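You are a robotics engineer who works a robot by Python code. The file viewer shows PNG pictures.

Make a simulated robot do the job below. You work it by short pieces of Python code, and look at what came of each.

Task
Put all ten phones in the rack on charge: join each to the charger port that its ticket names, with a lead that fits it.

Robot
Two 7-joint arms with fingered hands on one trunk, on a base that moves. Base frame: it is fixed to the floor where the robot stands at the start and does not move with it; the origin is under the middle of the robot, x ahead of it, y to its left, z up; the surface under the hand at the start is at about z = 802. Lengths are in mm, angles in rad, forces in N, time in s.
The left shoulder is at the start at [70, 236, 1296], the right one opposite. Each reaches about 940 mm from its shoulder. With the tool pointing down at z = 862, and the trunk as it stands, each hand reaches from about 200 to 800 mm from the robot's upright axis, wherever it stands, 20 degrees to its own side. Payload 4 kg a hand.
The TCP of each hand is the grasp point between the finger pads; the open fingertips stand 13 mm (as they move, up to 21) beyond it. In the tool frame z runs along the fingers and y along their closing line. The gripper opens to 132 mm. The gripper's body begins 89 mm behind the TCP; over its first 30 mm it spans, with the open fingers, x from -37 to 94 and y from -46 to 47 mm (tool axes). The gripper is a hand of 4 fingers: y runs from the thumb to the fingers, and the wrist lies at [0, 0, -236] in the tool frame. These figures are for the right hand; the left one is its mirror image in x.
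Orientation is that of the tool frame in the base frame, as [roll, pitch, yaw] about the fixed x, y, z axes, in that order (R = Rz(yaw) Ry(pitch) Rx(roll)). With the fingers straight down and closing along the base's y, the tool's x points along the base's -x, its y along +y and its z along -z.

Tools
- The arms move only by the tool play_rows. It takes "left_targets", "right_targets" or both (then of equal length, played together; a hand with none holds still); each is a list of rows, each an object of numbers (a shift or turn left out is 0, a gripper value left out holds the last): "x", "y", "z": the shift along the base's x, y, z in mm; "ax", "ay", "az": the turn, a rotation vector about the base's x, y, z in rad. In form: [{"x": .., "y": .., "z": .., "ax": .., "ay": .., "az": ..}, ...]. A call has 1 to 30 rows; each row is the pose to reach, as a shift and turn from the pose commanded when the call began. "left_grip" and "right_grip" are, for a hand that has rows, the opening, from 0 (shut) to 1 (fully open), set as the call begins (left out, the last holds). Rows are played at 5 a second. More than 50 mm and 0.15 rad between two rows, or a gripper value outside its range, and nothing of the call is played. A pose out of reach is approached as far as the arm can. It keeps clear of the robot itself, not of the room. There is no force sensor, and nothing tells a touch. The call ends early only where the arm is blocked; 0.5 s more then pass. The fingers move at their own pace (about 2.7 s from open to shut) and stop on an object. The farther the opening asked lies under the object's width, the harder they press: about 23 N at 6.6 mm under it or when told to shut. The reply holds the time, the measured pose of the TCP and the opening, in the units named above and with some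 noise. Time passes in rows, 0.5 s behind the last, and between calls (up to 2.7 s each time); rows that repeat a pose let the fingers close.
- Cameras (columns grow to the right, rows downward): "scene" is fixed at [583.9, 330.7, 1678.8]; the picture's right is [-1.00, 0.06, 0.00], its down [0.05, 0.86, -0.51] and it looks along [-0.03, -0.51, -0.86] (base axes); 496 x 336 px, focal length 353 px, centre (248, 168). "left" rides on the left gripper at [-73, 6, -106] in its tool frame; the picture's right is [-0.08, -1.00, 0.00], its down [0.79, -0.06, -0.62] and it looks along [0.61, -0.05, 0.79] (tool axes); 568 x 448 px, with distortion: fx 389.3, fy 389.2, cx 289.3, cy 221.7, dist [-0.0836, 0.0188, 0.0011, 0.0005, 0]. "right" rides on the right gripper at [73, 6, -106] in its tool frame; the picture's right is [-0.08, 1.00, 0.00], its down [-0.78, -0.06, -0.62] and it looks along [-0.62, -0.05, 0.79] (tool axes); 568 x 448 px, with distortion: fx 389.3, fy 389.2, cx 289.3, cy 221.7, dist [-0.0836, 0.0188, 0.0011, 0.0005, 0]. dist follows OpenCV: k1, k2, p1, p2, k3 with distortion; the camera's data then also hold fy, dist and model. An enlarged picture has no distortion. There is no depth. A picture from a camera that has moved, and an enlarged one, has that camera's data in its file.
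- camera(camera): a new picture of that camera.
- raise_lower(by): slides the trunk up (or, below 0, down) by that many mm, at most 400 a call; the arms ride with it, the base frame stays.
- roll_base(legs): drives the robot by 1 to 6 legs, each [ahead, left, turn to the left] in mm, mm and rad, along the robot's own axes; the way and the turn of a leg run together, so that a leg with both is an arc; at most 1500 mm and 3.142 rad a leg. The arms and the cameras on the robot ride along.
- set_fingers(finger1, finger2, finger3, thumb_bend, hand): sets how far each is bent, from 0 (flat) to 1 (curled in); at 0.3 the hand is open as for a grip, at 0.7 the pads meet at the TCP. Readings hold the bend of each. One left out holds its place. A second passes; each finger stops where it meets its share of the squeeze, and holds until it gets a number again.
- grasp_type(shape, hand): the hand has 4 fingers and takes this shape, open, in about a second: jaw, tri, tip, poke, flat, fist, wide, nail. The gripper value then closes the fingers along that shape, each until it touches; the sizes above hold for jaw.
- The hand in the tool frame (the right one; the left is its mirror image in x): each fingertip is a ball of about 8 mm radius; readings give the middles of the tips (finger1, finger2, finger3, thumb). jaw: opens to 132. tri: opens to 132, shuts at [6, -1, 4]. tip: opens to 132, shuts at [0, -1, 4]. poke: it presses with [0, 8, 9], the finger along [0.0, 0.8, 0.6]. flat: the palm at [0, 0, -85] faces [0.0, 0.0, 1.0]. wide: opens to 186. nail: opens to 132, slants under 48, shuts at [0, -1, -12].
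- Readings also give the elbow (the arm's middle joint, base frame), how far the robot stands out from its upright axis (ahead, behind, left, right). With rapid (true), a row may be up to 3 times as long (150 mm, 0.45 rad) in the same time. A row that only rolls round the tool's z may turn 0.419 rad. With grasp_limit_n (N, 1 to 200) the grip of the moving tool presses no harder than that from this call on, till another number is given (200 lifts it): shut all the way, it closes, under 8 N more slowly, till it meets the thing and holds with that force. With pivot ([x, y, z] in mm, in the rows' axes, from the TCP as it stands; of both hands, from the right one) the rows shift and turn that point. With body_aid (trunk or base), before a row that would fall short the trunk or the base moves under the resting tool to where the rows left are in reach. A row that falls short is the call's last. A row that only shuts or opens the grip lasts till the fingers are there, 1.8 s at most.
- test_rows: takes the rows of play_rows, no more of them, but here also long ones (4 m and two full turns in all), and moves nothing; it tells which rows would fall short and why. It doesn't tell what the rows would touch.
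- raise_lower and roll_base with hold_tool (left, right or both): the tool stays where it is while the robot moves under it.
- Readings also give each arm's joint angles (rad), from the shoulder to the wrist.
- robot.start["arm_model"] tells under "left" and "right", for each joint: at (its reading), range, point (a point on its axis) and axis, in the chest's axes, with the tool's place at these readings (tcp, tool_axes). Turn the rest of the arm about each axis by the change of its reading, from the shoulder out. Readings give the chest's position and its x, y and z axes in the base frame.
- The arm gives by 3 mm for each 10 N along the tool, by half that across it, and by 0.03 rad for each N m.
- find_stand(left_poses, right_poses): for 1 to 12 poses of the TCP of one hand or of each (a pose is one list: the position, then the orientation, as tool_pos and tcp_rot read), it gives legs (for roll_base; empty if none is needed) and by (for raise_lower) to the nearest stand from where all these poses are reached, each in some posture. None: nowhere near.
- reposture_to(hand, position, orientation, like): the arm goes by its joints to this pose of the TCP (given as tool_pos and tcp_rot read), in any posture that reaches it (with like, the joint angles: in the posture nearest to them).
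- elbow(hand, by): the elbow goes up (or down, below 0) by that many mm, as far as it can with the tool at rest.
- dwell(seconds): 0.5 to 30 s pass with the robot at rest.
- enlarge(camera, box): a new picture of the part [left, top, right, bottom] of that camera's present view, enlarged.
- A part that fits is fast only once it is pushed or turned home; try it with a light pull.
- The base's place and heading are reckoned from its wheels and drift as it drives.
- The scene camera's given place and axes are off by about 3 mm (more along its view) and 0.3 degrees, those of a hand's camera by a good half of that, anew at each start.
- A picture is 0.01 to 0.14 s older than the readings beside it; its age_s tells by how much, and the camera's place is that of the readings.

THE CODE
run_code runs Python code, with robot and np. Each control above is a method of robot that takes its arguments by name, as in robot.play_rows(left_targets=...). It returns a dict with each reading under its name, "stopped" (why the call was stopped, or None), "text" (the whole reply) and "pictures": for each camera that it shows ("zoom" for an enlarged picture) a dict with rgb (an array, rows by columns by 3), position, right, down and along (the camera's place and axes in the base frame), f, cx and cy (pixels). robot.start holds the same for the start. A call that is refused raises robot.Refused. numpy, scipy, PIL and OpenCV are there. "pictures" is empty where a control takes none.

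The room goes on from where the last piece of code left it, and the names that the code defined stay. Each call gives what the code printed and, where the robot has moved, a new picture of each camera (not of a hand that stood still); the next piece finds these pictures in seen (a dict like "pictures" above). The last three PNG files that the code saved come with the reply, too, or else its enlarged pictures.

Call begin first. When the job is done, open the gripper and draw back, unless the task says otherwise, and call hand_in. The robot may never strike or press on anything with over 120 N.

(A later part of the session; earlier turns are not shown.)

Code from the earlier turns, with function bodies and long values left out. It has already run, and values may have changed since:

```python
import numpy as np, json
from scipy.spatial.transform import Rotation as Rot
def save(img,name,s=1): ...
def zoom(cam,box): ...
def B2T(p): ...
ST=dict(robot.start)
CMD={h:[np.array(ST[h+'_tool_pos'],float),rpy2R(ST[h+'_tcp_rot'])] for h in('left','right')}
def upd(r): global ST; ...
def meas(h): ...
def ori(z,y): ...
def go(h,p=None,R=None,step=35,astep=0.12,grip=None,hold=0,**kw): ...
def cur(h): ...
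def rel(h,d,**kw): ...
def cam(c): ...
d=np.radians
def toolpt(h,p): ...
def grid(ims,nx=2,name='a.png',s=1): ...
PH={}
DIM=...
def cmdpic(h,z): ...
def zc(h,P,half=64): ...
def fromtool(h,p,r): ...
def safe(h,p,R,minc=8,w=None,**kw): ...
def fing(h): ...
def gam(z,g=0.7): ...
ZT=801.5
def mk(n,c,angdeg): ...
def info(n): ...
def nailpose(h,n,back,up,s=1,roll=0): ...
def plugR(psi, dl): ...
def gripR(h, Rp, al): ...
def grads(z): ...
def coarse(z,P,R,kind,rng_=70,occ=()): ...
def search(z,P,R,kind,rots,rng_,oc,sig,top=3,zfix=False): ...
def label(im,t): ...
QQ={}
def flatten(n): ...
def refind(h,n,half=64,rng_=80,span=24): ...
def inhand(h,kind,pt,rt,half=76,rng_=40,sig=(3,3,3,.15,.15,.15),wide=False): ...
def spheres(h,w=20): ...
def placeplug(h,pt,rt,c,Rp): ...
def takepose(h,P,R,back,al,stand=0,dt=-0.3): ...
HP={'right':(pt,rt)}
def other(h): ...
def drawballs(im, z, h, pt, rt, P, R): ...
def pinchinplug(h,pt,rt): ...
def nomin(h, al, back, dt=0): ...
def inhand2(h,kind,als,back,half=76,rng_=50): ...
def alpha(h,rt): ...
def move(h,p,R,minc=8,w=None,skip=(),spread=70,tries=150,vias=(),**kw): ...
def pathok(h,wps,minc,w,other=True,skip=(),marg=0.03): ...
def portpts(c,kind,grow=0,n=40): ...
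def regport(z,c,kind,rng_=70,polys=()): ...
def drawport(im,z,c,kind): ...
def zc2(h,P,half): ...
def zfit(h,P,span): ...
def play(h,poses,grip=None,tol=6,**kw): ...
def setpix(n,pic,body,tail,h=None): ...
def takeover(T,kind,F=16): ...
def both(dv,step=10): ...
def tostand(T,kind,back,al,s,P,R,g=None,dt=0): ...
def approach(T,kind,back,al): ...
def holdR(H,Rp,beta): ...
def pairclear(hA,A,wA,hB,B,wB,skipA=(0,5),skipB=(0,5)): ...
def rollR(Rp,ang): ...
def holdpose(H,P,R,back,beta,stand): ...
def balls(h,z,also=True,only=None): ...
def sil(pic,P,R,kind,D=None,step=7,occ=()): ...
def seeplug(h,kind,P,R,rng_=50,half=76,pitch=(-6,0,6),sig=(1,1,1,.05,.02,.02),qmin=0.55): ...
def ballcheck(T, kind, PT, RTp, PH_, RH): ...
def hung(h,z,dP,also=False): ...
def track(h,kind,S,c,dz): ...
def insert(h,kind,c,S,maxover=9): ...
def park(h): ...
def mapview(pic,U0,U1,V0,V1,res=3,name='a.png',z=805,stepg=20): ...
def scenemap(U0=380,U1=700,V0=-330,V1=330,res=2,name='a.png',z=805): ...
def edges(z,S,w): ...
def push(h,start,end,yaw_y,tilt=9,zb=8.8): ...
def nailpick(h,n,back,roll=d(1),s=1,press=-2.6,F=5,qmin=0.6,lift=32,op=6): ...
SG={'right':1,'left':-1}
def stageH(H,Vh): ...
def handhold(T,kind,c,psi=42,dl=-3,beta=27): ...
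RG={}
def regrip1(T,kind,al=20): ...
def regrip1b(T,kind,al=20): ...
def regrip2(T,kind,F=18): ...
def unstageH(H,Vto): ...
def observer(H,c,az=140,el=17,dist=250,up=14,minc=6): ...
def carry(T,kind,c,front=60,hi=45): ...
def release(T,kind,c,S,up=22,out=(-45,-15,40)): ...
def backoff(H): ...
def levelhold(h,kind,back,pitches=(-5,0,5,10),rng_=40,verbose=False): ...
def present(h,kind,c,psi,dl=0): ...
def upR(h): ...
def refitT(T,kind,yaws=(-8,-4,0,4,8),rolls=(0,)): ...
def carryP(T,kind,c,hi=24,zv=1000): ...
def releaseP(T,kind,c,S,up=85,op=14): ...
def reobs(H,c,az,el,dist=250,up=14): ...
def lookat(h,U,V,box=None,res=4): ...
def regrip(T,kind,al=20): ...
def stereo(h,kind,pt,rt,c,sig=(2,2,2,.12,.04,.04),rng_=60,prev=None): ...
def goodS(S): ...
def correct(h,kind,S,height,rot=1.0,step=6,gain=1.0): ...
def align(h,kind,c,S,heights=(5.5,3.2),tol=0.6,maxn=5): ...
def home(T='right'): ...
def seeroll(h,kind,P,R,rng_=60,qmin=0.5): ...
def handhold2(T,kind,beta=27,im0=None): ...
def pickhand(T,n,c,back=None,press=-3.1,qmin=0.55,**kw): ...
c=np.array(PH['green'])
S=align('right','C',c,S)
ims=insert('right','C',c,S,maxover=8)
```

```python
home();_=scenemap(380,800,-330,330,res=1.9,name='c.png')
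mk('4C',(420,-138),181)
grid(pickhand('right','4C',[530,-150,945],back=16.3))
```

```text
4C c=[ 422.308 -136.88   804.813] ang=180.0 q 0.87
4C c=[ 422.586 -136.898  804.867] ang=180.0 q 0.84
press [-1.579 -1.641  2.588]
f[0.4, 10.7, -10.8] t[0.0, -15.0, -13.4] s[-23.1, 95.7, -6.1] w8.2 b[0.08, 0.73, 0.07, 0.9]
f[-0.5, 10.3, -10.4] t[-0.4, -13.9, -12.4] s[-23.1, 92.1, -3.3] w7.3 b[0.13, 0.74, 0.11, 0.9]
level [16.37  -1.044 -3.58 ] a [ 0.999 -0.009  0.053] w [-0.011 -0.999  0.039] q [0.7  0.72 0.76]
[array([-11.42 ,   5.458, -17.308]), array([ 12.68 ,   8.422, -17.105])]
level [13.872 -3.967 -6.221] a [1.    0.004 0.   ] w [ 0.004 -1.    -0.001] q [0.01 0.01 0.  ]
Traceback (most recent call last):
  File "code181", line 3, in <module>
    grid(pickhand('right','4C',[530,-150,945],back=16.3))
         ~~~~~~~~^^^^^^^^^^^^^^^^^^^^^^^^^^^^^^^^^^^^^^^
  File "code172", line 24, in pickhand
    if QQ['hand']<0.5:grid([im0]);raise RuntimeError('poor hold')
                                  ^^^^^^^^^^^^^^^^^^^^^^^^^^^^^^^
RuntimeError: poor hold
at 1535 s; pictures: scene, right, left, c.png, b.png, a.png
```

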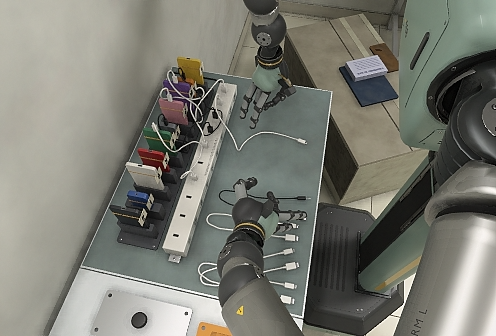

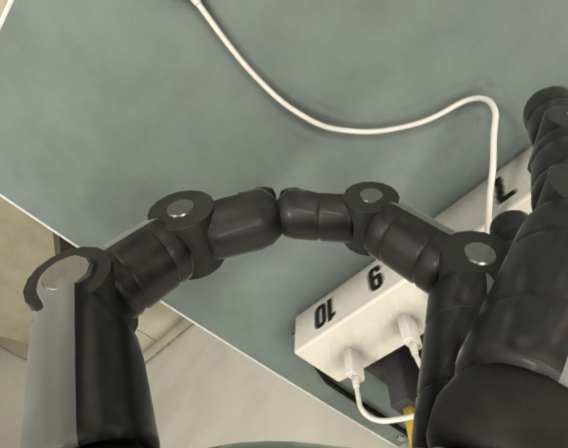

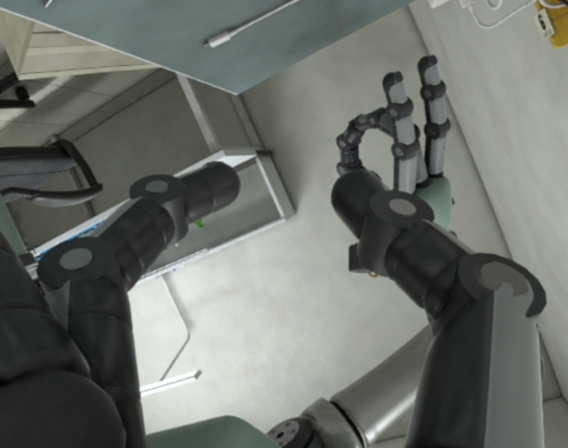

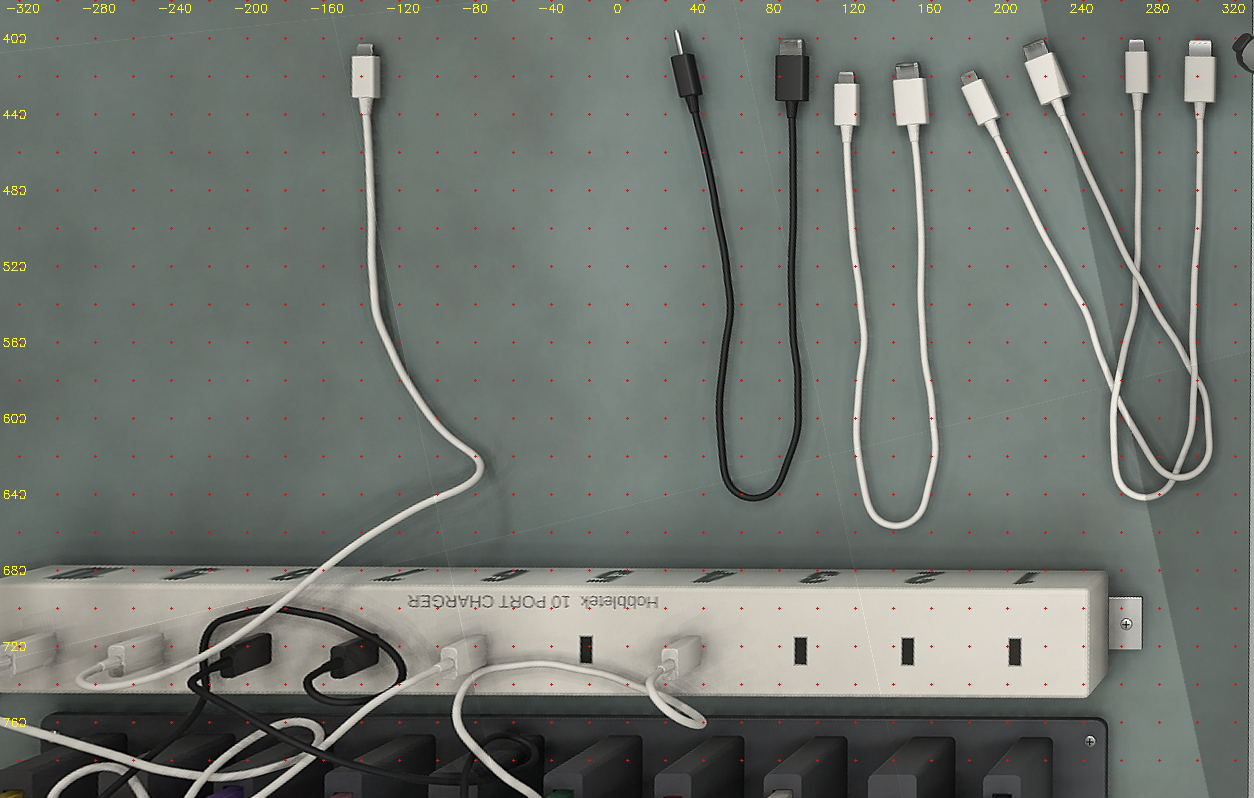

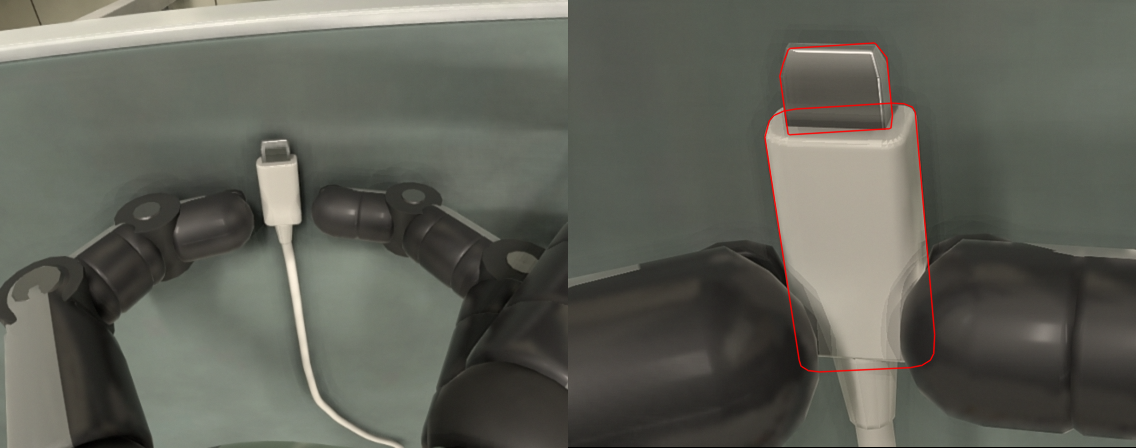

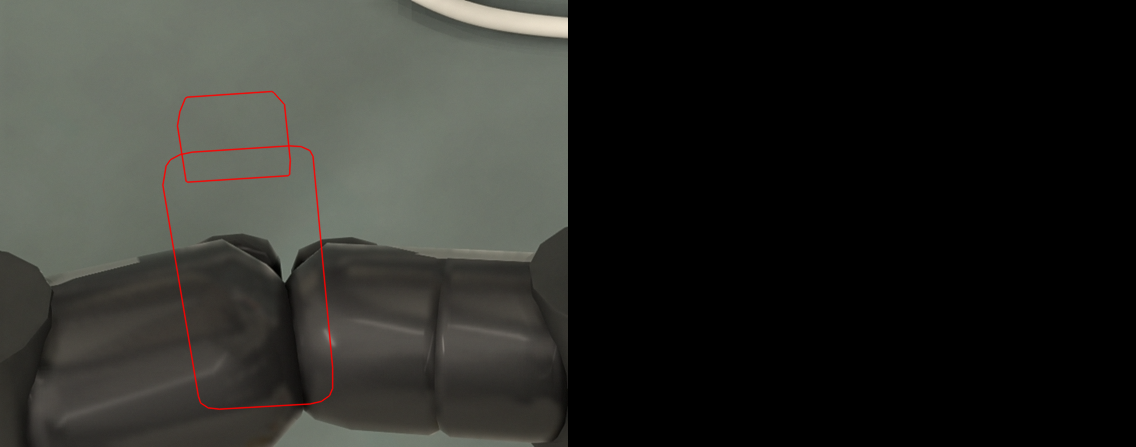

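```python
go('right',grip=18/132,hold=2)
move('right',[455,-160,868],ori([-0.2,0,-1],[0,1,0]),hold=1)
pic=cmdpic('right',cam('right'));_=mapview(pic,390,600,-290,-30,res=4)
```

```text
at 1538 s; pictures: scene, right, a.png
```

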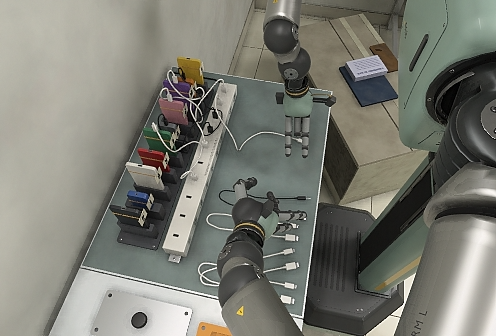

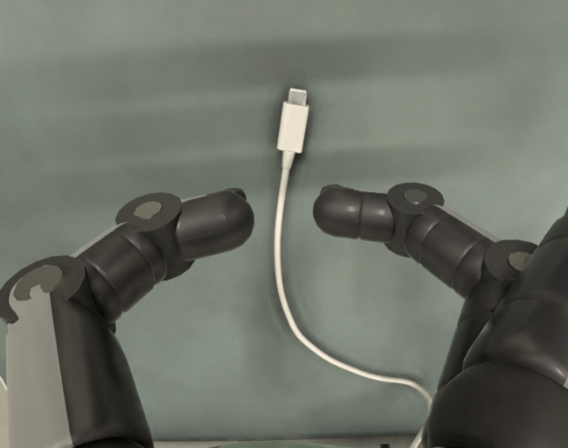

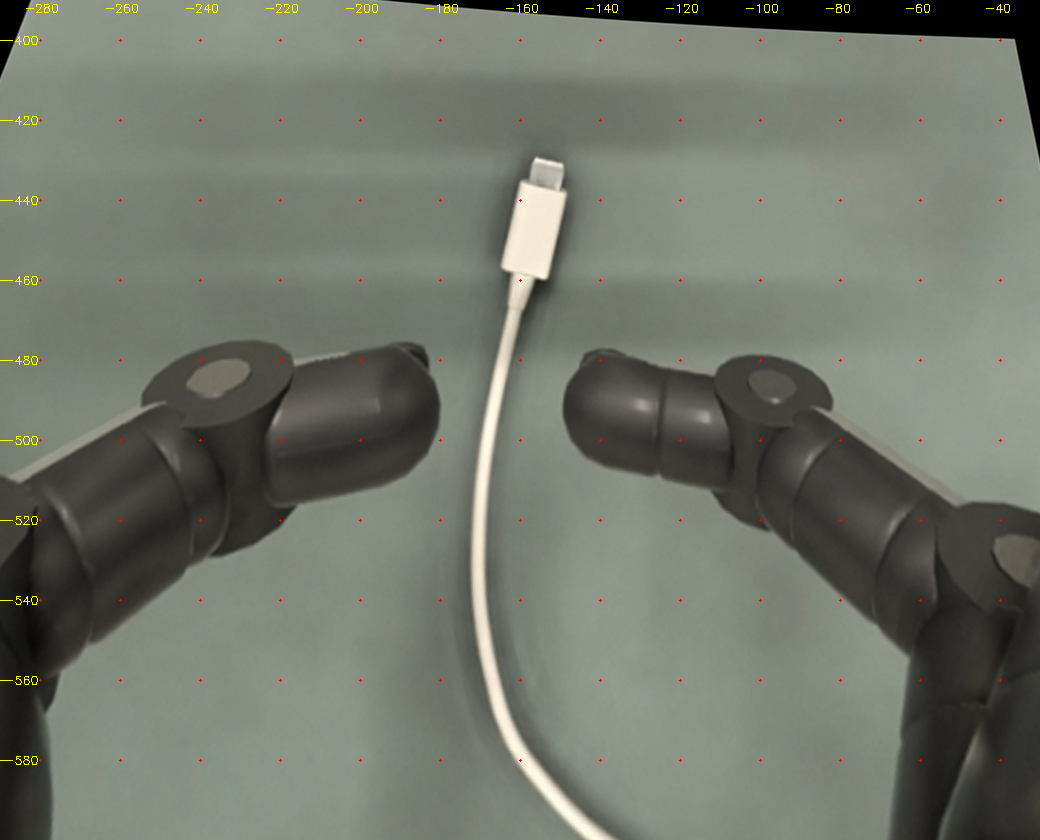

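```python
def nailtry(h,n,back=16.3,roll=1,press=-2.6,F=5,T=10,down=True,op=6):
    kind=n[-1];w=DIM[kind]['w'];roll=d(roll)
    if ST[h+'_shape']!='nail':upd(robot.grasp_type(shape='nail',hand=h))
    if cur(h)[2]>ZT+25:
        p,Rt=nailpose(h,n,back,35,1,roll);move(h,p,Rt,grip=(w+op)/132,hold=4,minc=2,w=30);refind(h,n,half=70,rng_=80,span=18)
    p,Rt=nailpose(h,n,back,12,1,roll);go(h,p,Rt,step=8,hold=1,grip=(w+op)/132);im0=refind(h,n,half=76,rng_=50,span=6)
    if QQ[n]<0.55:grid([im0]);raise RuntimeError('poor fit')
    p,Rt=nailpose(h,n,back,press,1,roll);go(h,p,Rt,step=4,hold=1);print('press',B2T(meas(h)[0])-cur(h))
    go(h,grip=max(0,w-7.5)/132,hold=6,grasp_limit_n=F);print(fing(h))
    rel(h,[0,0,14],step=5);ws=[ST[h+'_width']];ims=[zc(h,toolpt(h,[12*SG[h],0,-5]) if 0 else CMD[h][0]+CMD[h][1]@[8*SG[h],0,-5],64)]
    for i in range(int(T/2)):
        upd(robot.dwell(seconds=2));ws.append(ST[h+'_width'])
        if ws[-1]<w-6.3:break
    print(F,ws,fing(h));ims.append(zc(h,CMD[h][0]+CMD[h][1]@[8*SG[h],0,-5],64))
    if down:rel(h,[0,0,-11],step=4,hold=1);go(h,grip=(w+op)/132,hold=4);rel(h,[0,0,12],step=6)
    return [gam(z) for z in ims]
mk('4C',(447,-157),167)
a=nailtry('right','4C',F=2);b=nailtry('right','4C',F=10);grid(a+b)
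```

```text
4C c=[ 446.305 -156.759  804.636] ang=167.0 q 0.79
4C c=[ 446.037 -157.35   805.028] ang=167.0 q 0.88
press [-1.504 -1.057  0.788]
f[0.0, 12.0, -9.7] t[-0.5, -14.5, -13.0] s[-22.5, 98.2, -7.7] w10.2 b[0.07, 0.73, 0.06, 0.9]
2 [7.3, 5.5] f[-0.4, 9.6, -11.8] t[0.5, -12.3, -13.2] s[-23.3, 101.1, -11.9] w5.5 b[0.01, 0.74, 0.01, 0.89]
4C c=[ 446.747 -156.757  804.777] ang=168.4 q 0.83
press [-0.772 -0.661  0.988]
f[1.1, 9.7, -11.4] t[0.3, -15.4, -12.8] s[-23.1, 94.9, -5.8] w6.9 b[0.08, 0.74, 0.08, 0.9]
10 [6.5, 6.5, 6.5, 6.5, 6.5, 6.5] f[1.1, 9.7, -11.4] t[0.3, -15.4, -12.8] s[-22.7, 88.8, -0.7] w6.5 b[0.14, 0.74, 0.14, 0.9]
at 1569 s; pictures: scene, right, a.png
```

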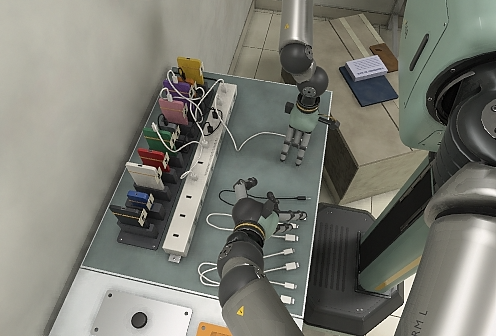

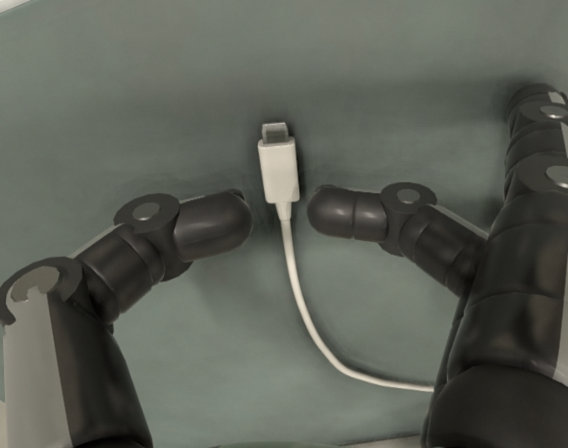

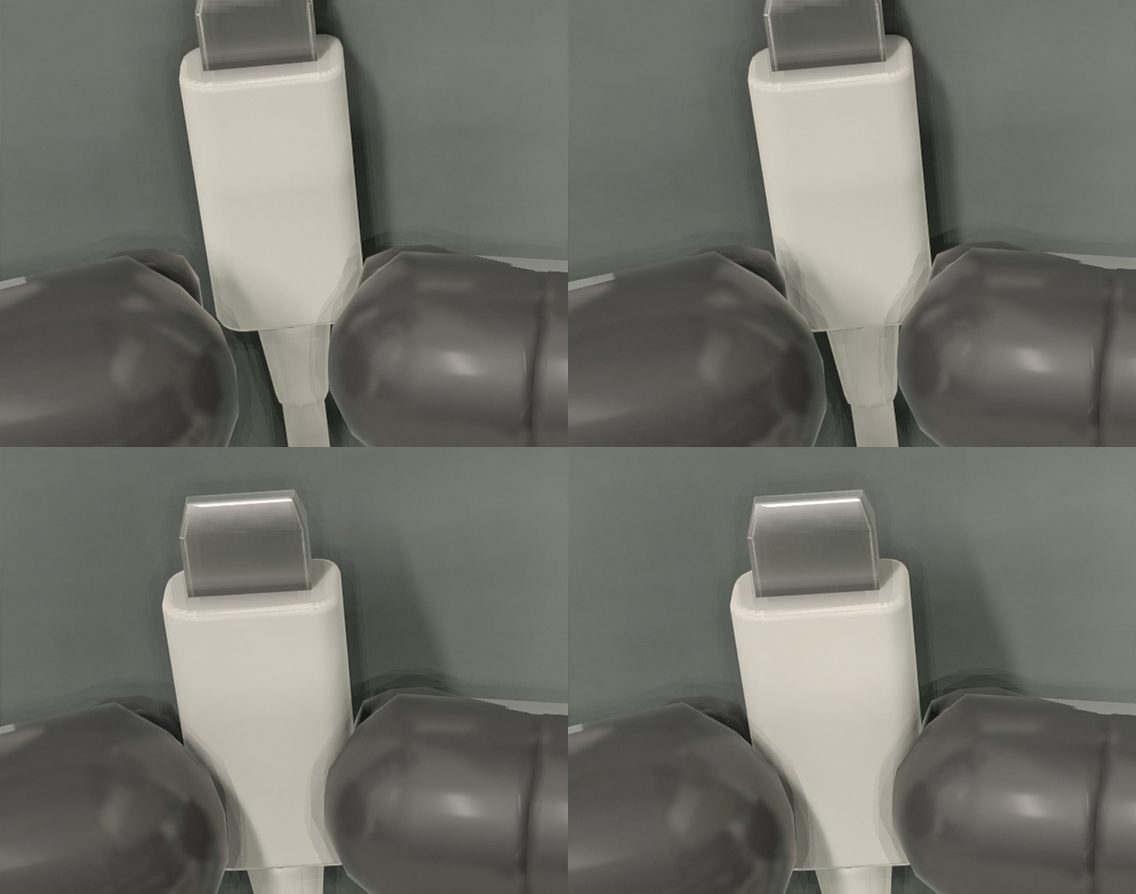

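```python
a=nailtry('right','4C',F=10,T=2,down=False)
go('right',grip=0,hold=3);ws=[ST['right_width']]
R0_=CMD['right'][1].copy();p0=cur('right')
for dv,an in(([30,10,15],-20),([70,20,20],-40),([60,-10,15],-20),([40,0,10],-10)):
    go('right',p0+dv,Rot.from_euler('z',d(an)).as_matrix()@R0_,step=12,astep=0.07,hold=4);ws.append(ST['right_width'])
print(ws,fing('right'))
im=levelhold('right','C',16.3,verbose=True);grid(a+[im])
```

```text
4C c=[ 446.909 -156.49   804.754] ang=168.9 q 0.79
press [-1.815 -0.793  1.488]
f[-0.1, 8.9, -11.1] t[-0.2, -14.3, -13.5] s[-23.3, 94.8, -6.5] w7.3 b[0.09, 0.74, 0.08, 0.9]
10 [5.8, 5.6] f[-0.1, 8.9, -11.1] t[0.1, -13.3, -12.9] s[-23.3, 88.0, -2.0] w5.6 b[0.16, 0.74, 0.16, 0.89]
[3.7, 3.7, 3.4, 3.4, 3.6] f[0.6, 9.1, -10.6] t[0.2, -14.8, -11.8] s[-22.1, 77.3, 3.1] w3.6 b[0.24, 0.74, 0.27, 0.88]
-3 [16.168 -1.444 -4.27 ] [ 0.999 -0.006 -0.052] [-0.006 -1.     0.007] 0.67
0 [15.955 -1.481 -3.872] [ 1.    -0.013 -0.001] [-0.013 -1.     0.01 ] 0.69
3 [15.846 -1.56  -3.281] [ 0.998 -0.017  0.052] [-0.017 -1.    -0.013] 0.73
level [15.846 -1.56  -3.281] a [ 0.998 -0.017  0.052] w [-0.017 -1.    -0.013] q [0.67 0.69 0.73]
at 1584 s; pictures: scene, right, a.png
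```

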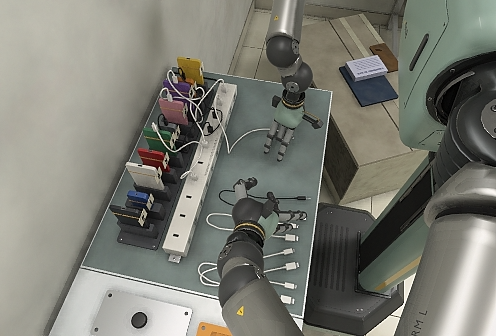

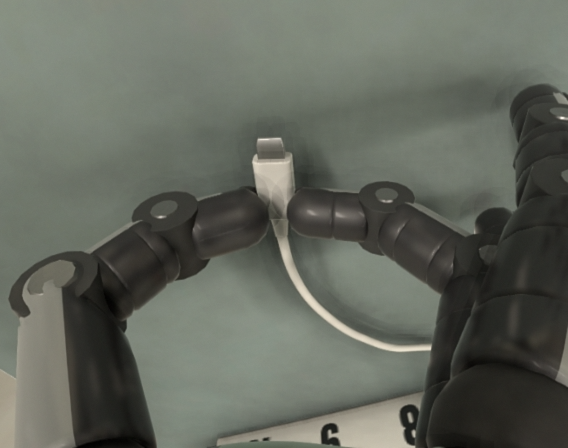

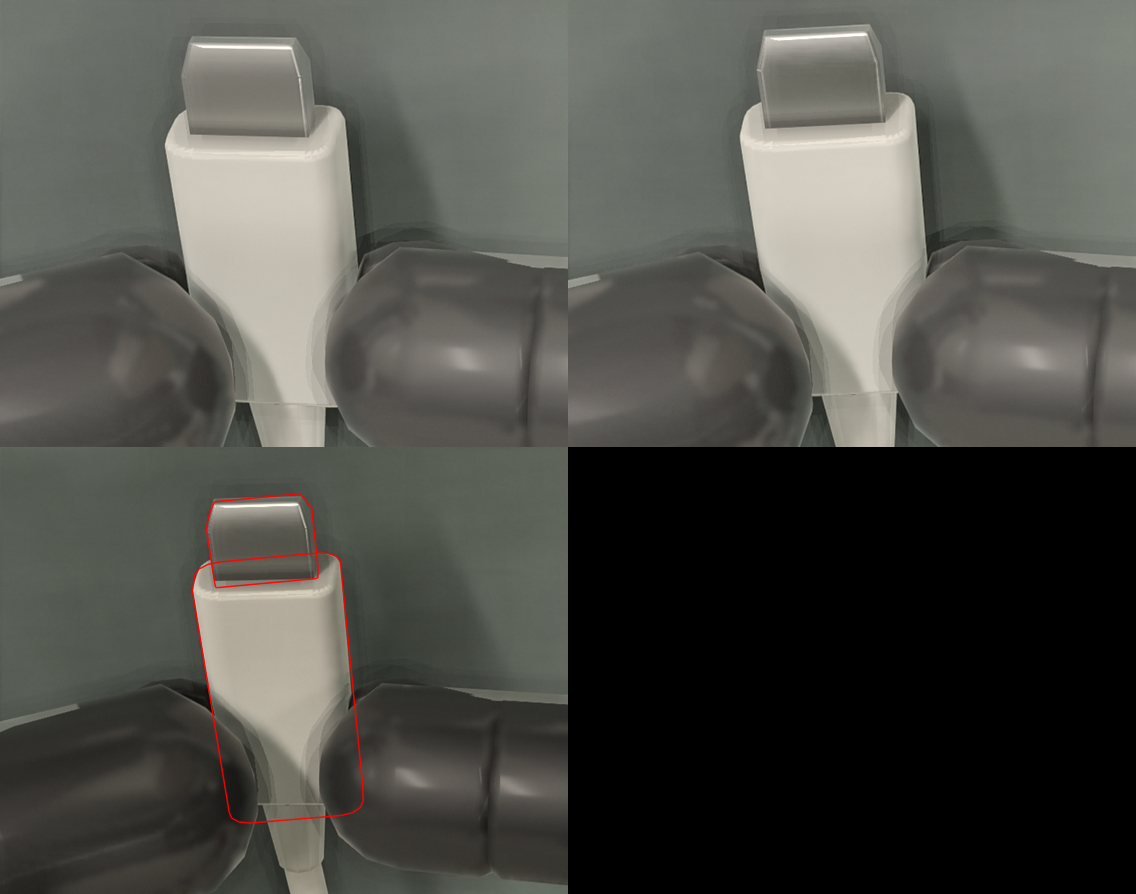

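```python
im0=present('right','C',[530,-150,940],42,-3);print(fing('right'))
if QQ['hand']<0.4:grid([im0]);raise RuntimeError('poor hold')
a=handhold2('right','C');go('left',grip=0,hold=4,grasp_limit_n=15);print(fing('left'));grid([im0]+a+[gam(zc('left',fromtool('left',*HP['left'])[0],84))])
```

```text
level [15.94  -0.949 -3.005] a [ 0.998 -0.023  0.054] w [-0.025 -0.999  0.037] q [0.55 0.55 0.64]
f[0.4, 10.5, -10.4] t[0.2, -13.2, -12.7] s[-22.1, 77.3, 3.1] w3.1 b[0.24, 0.74, 0.27, 0.9]
seeroll left shift [ 0.081 -2.051 -0.388] turn [-3.9 -0.1  3. ] q [0.85]
see left shift(w,t,a) [-0.168  0.033 -0.21 ] turn [ 0.2 -0.1 -0.7] depth -0.0 q 0.79 pinch [ 0.582  0.512 -4.58 ]
f[0.0, 8.5, -8.9] t[-0.3, -13.8, -11.5] s[-22.1, 77.3, 3.1] w3.5 b[0.24, 0.74, 0.27, 0.89]
f[0.0, 7.6, 4.1] t[0.3, -12.9, 2.6] s[22.8, 87.7, -2.1] w5.9 b[0.18, 0.7, 0.17, 0.68]
at 1596 s; pictures: scene, right, left, a.png
```

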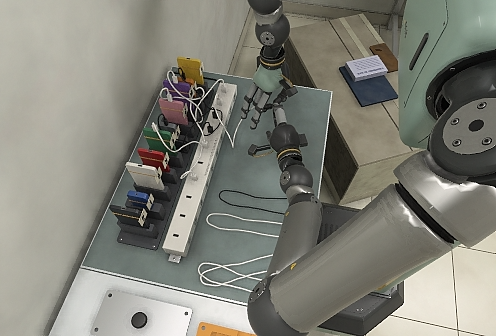

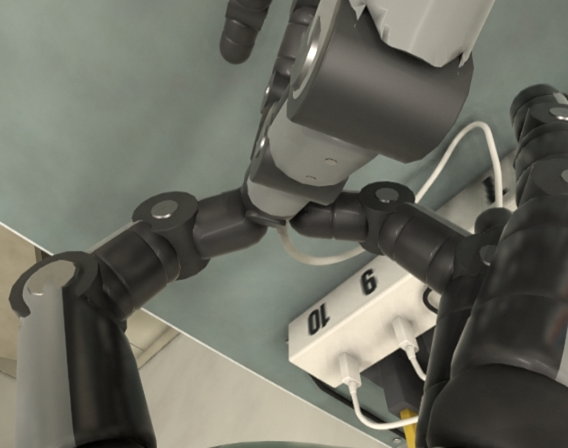

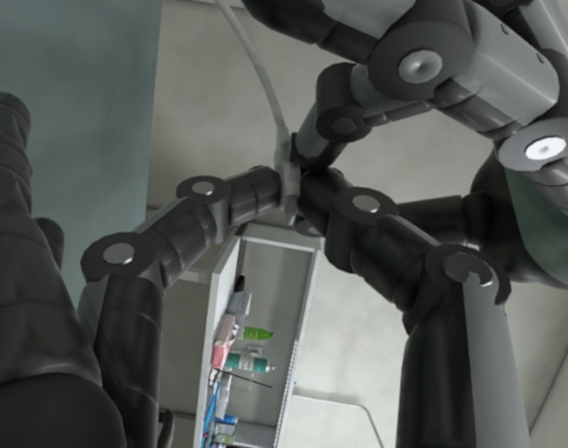

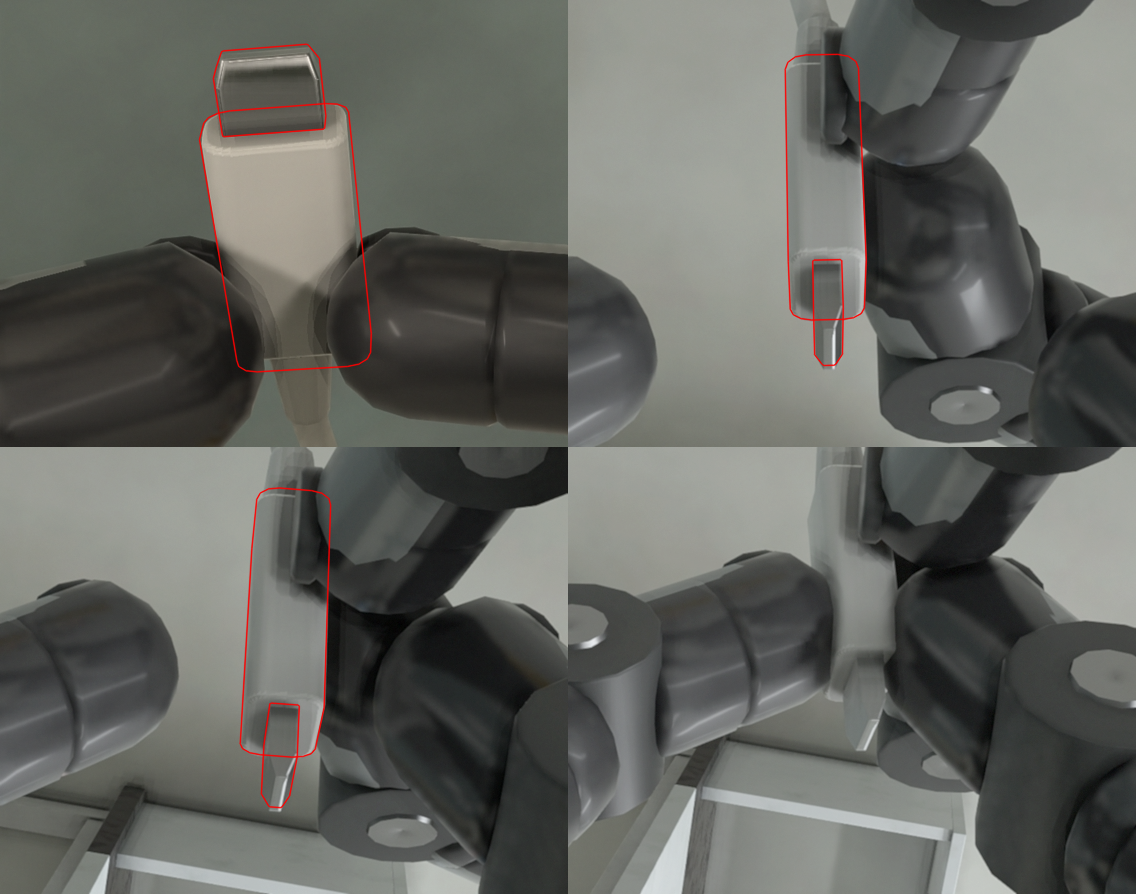

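```python
a=regrip1('right','C',al=20);grid(a+[RG['im']])
```

```text
H f[0.0, 7.6, 4.1] t[-0.6, -11.7, 3.6] s[23.1, 78.1, 3.9] w5.2 b[0.25, 0.7, 0.26, 0.68]
H sees 0.8 [ 0.467 -0.271  0.716] [0.5 0.2 0.3]
T sees 0.98 [1.34  0.325 0.044] [ 0.   0.1 -0.1]
see right shift(w,t,a) [-0.867  0.289  0.362] turn [-0.   0.2 -0.1] depth -0.0 q 0.97 pinch [  1.27   -0.079 -15.836]
ballcheck (score,along ray,t) [[1.34, 1.2, -1.38], [0.42, 3.8, -3.22]]
  off [-0.981  1.256 -0.341]
see right shift(w,t,a) [ 0.652 -0.201  0.49 ] turn [-0.  -0.3  0. ] depth 0.5 q 0.98 pinch [ -0.405   0.414 -15.964]
ballcheck (score,along ray,t) [[1.4, 0.6, -0.39], [0.54, 4.4, -3.21]]
  off [0.731 0.275 0.133]
at 1613 s; pictures: scene, right, a.png
```

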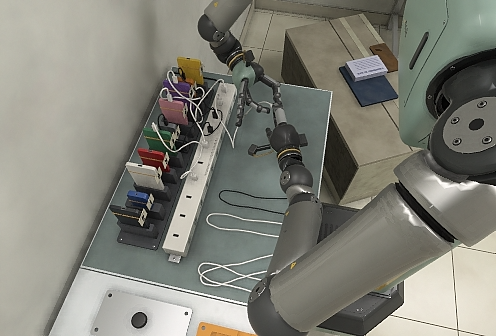

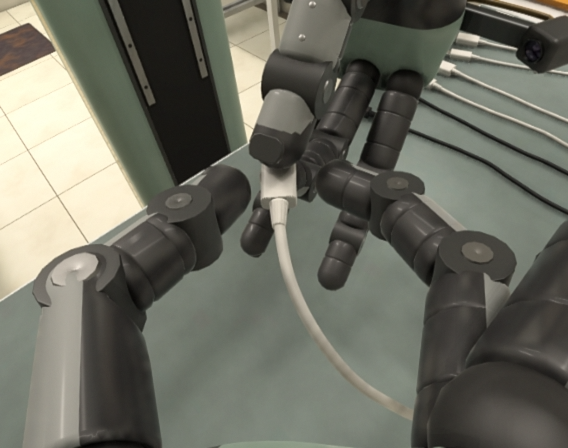

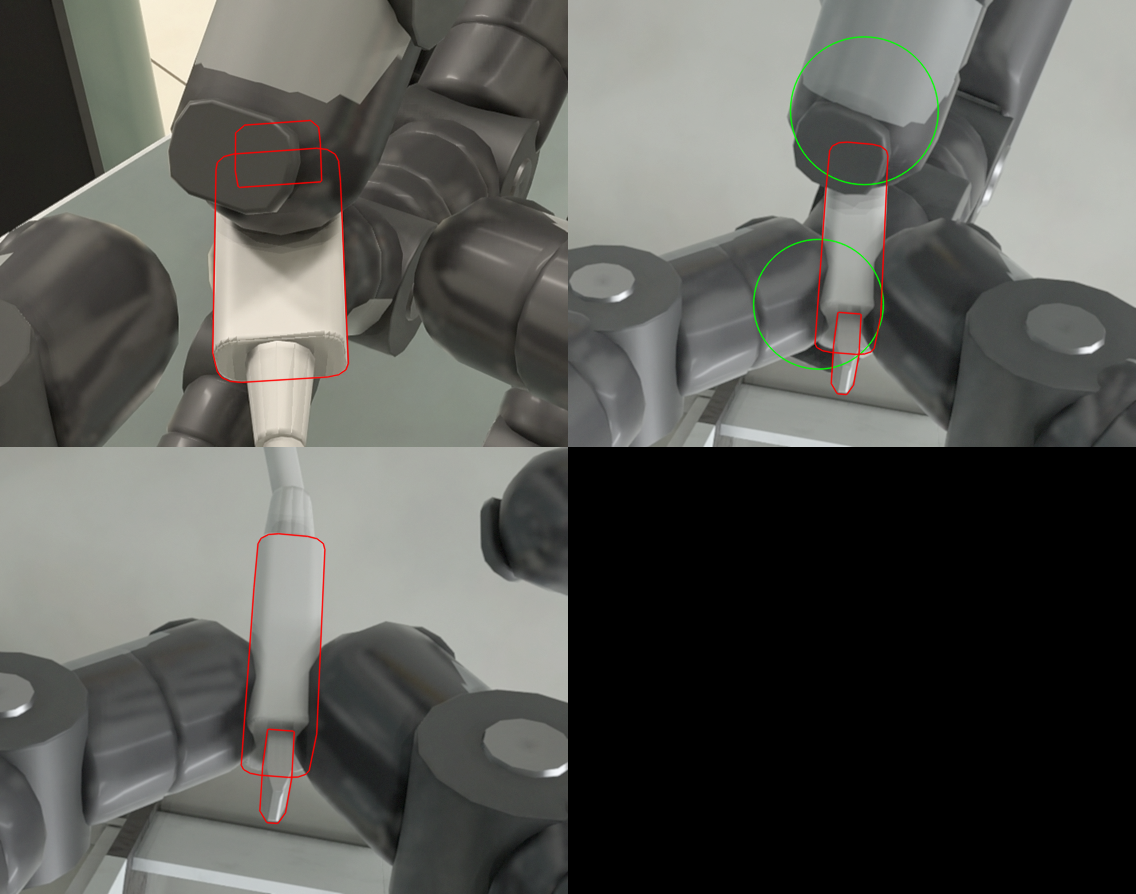

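```python
b=regrip2('right','C');grid(b+[refitT('right','C',yaws=(-4,0,4))],3,s=0.7,name='b.png')
c=np.array(PH['yellow'])
unstageH('left',c[1]);carryP('right','C',c,zv=1010);observer('left',c,az=150,el=20)
S=stereo('right','C',*HP['right'],c,rng_=50);grid(S['ims'])
```

```text
T f[0.1, 11.0, 4.2] t[-0.7, -13.4, 3.5] s[-23.2, 81.5, 2.5] w8.8 b[0.23, 0.69, 0.23, 0.67]
see left shift(w,t,a) [-0.643  0.535 -1.068] turn [-0.7  0.2 -0.1] depth 0.1 q 0.79 pinch [-13.184   0.126  23.048]
see right shift(w,t,a) [-0.92  -0.546 -0.224] turn [ 0.1  1.7 -0. ] depth 0.2 q 0.65 pinch [  1.379   0.089 -15.815]
alpha 20.627520981011596
refit [0.67 0.68 0.66] [0.1 2.2 0. ] pinch [  1.852   0.2   -15.845] alpha 20.6
clear (np.float64(38.6), 'yellow', 1)
tip-port [ 0.607 -2.939  8.956] turn(U,V,Z) [ 3.2 -0.5  0.7] q 0.84 [0.81 0.84 0.73 1.  ] [0.01, 0.01]
at 1641 s; pictures: scene, right, left, b.png, a.png
```

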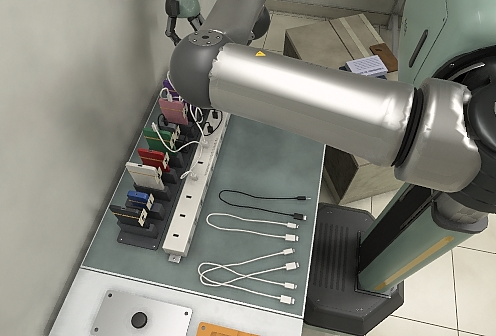

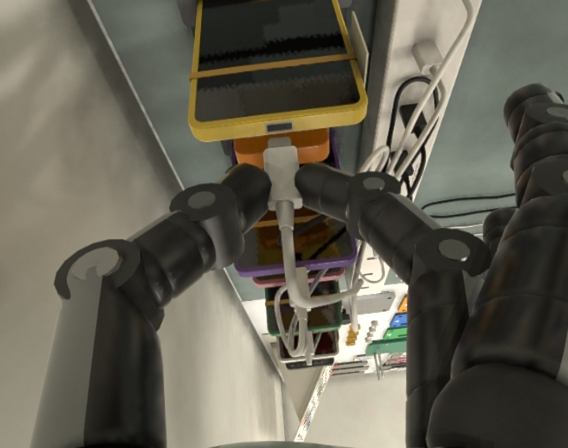

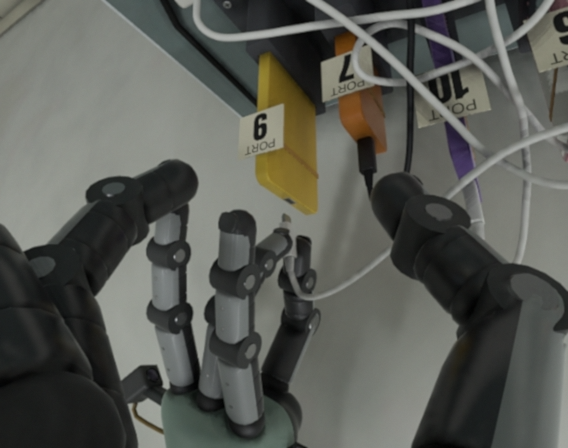

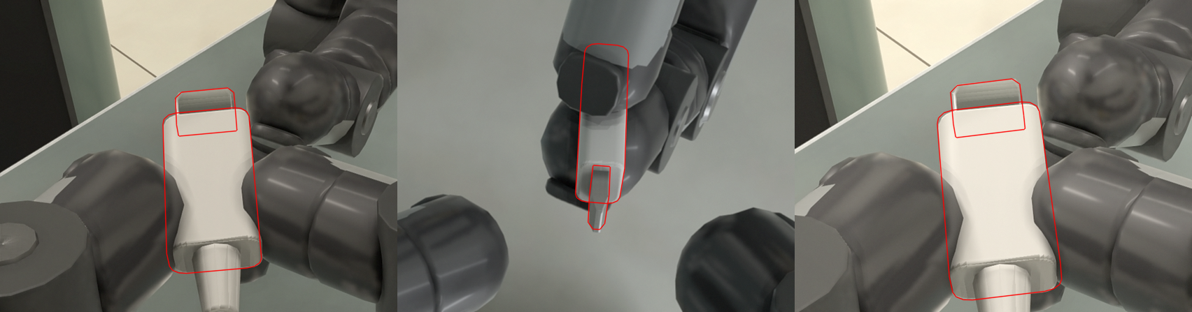

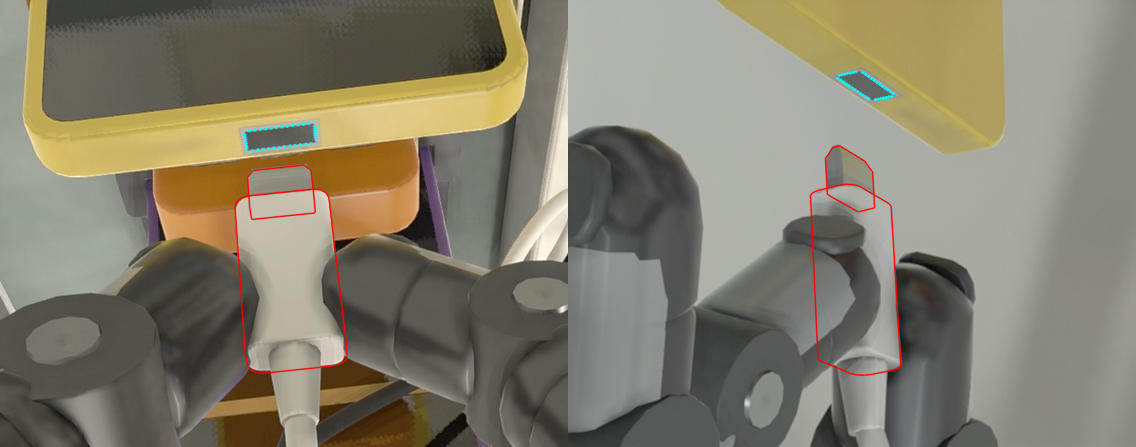

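```python
S=align('right','C',c,S);ims=insert('right','C',c,S,maxover=8);grid(S['ims']+[ims[0],ims[-1]])
```

```text
tip-port [-0.65  0.35  6.2 ] turn(U,V,Z) [-0.3 -0.6  0.3] q 0.83 [0.84 0.97 0.82 1.  ] [0.05, 0.05]
tip-port [-0.141 -0.126  3.275] turn(U,V,Z) [-0.4 -0.5  0.3] q 0.78 [0.75 0.97 0.85 1.  ] [0.04, 0.04]
gap [0.03  0.13  5.946] tilt [-0.2  0.2] q 0.85 give [ 0.585 -1.564  0.977] 8.8
gap [0.103 0.384 4.996] tilt [-0.2 -1.6] q 0.74 give [-0.033 -0.074  1.877] 8.8
gap [0.061 0.24  4.18 ] tilt [-0.3 -1.4] q 0.82 give [-0.495 -0.672  3.477] 9.2
gap [0.045 0.183 3.547] tilt [-0.3 -1.4] q 0.85 give [ 0.056 -0.099  4.877] 9.4
gap [0.003 0.023 0.393] tilt [-0.3 -0.8] q 0.74 give [-0.199  0.761  4.377] 9.7
gap [-0.011 -0.051  0.191] tilt [-0.1 -1. ] q 0.77 give [-0.129  1.064  5.877] 9.7
cmd gap -7.3 lat [ 0.    -1.164]
at 1648 s; pictures: scene, right, a.png
```

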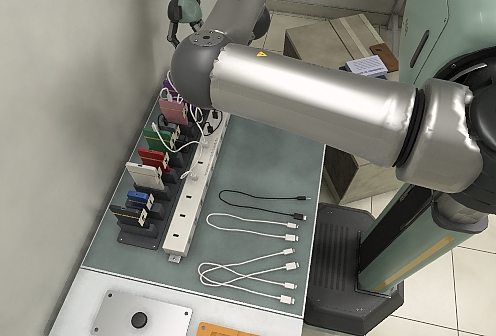

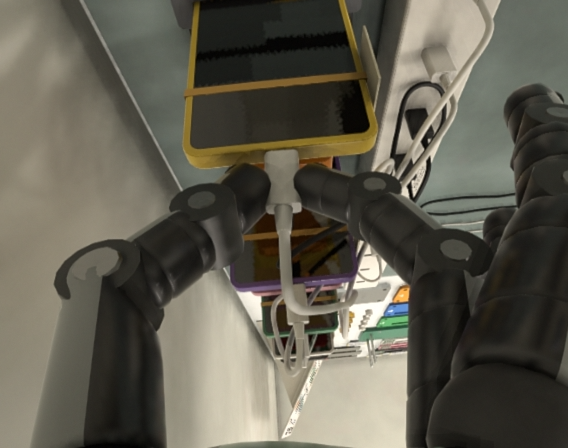

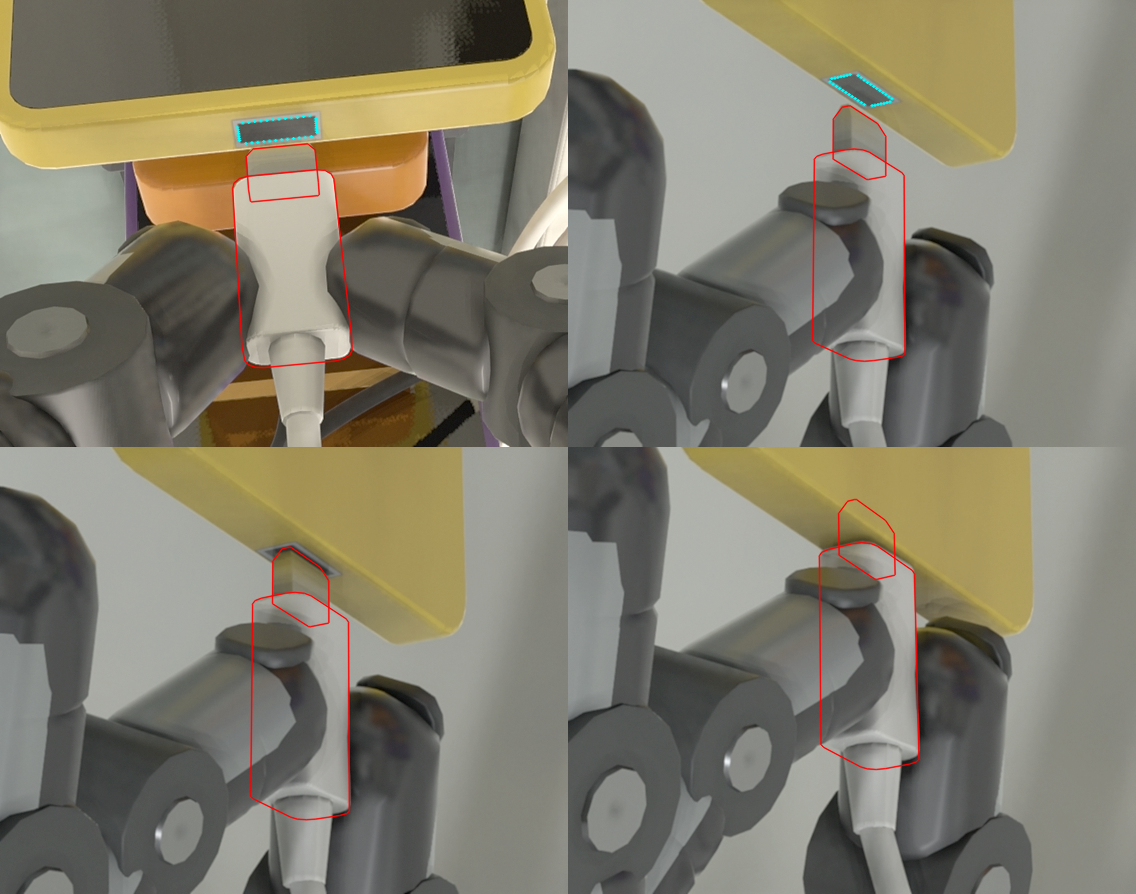

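```python
grid(releaseP('right','C',c,S),name='b.png')
rel('left',[-45,15,50],step=15)
backoff('left');park('left')
rel('right',[0,0,20],step=15);rel('right',[-170,-20,0],step=25);park('right')
_=scenemap(380,800,-130,330,res=2.4)
save(zoom('scene',[90,40,260,275]),'c.png',1.6)
```

```text
at 1669 s; pictures: scene, right, left, b.png, a.png, c.png
```

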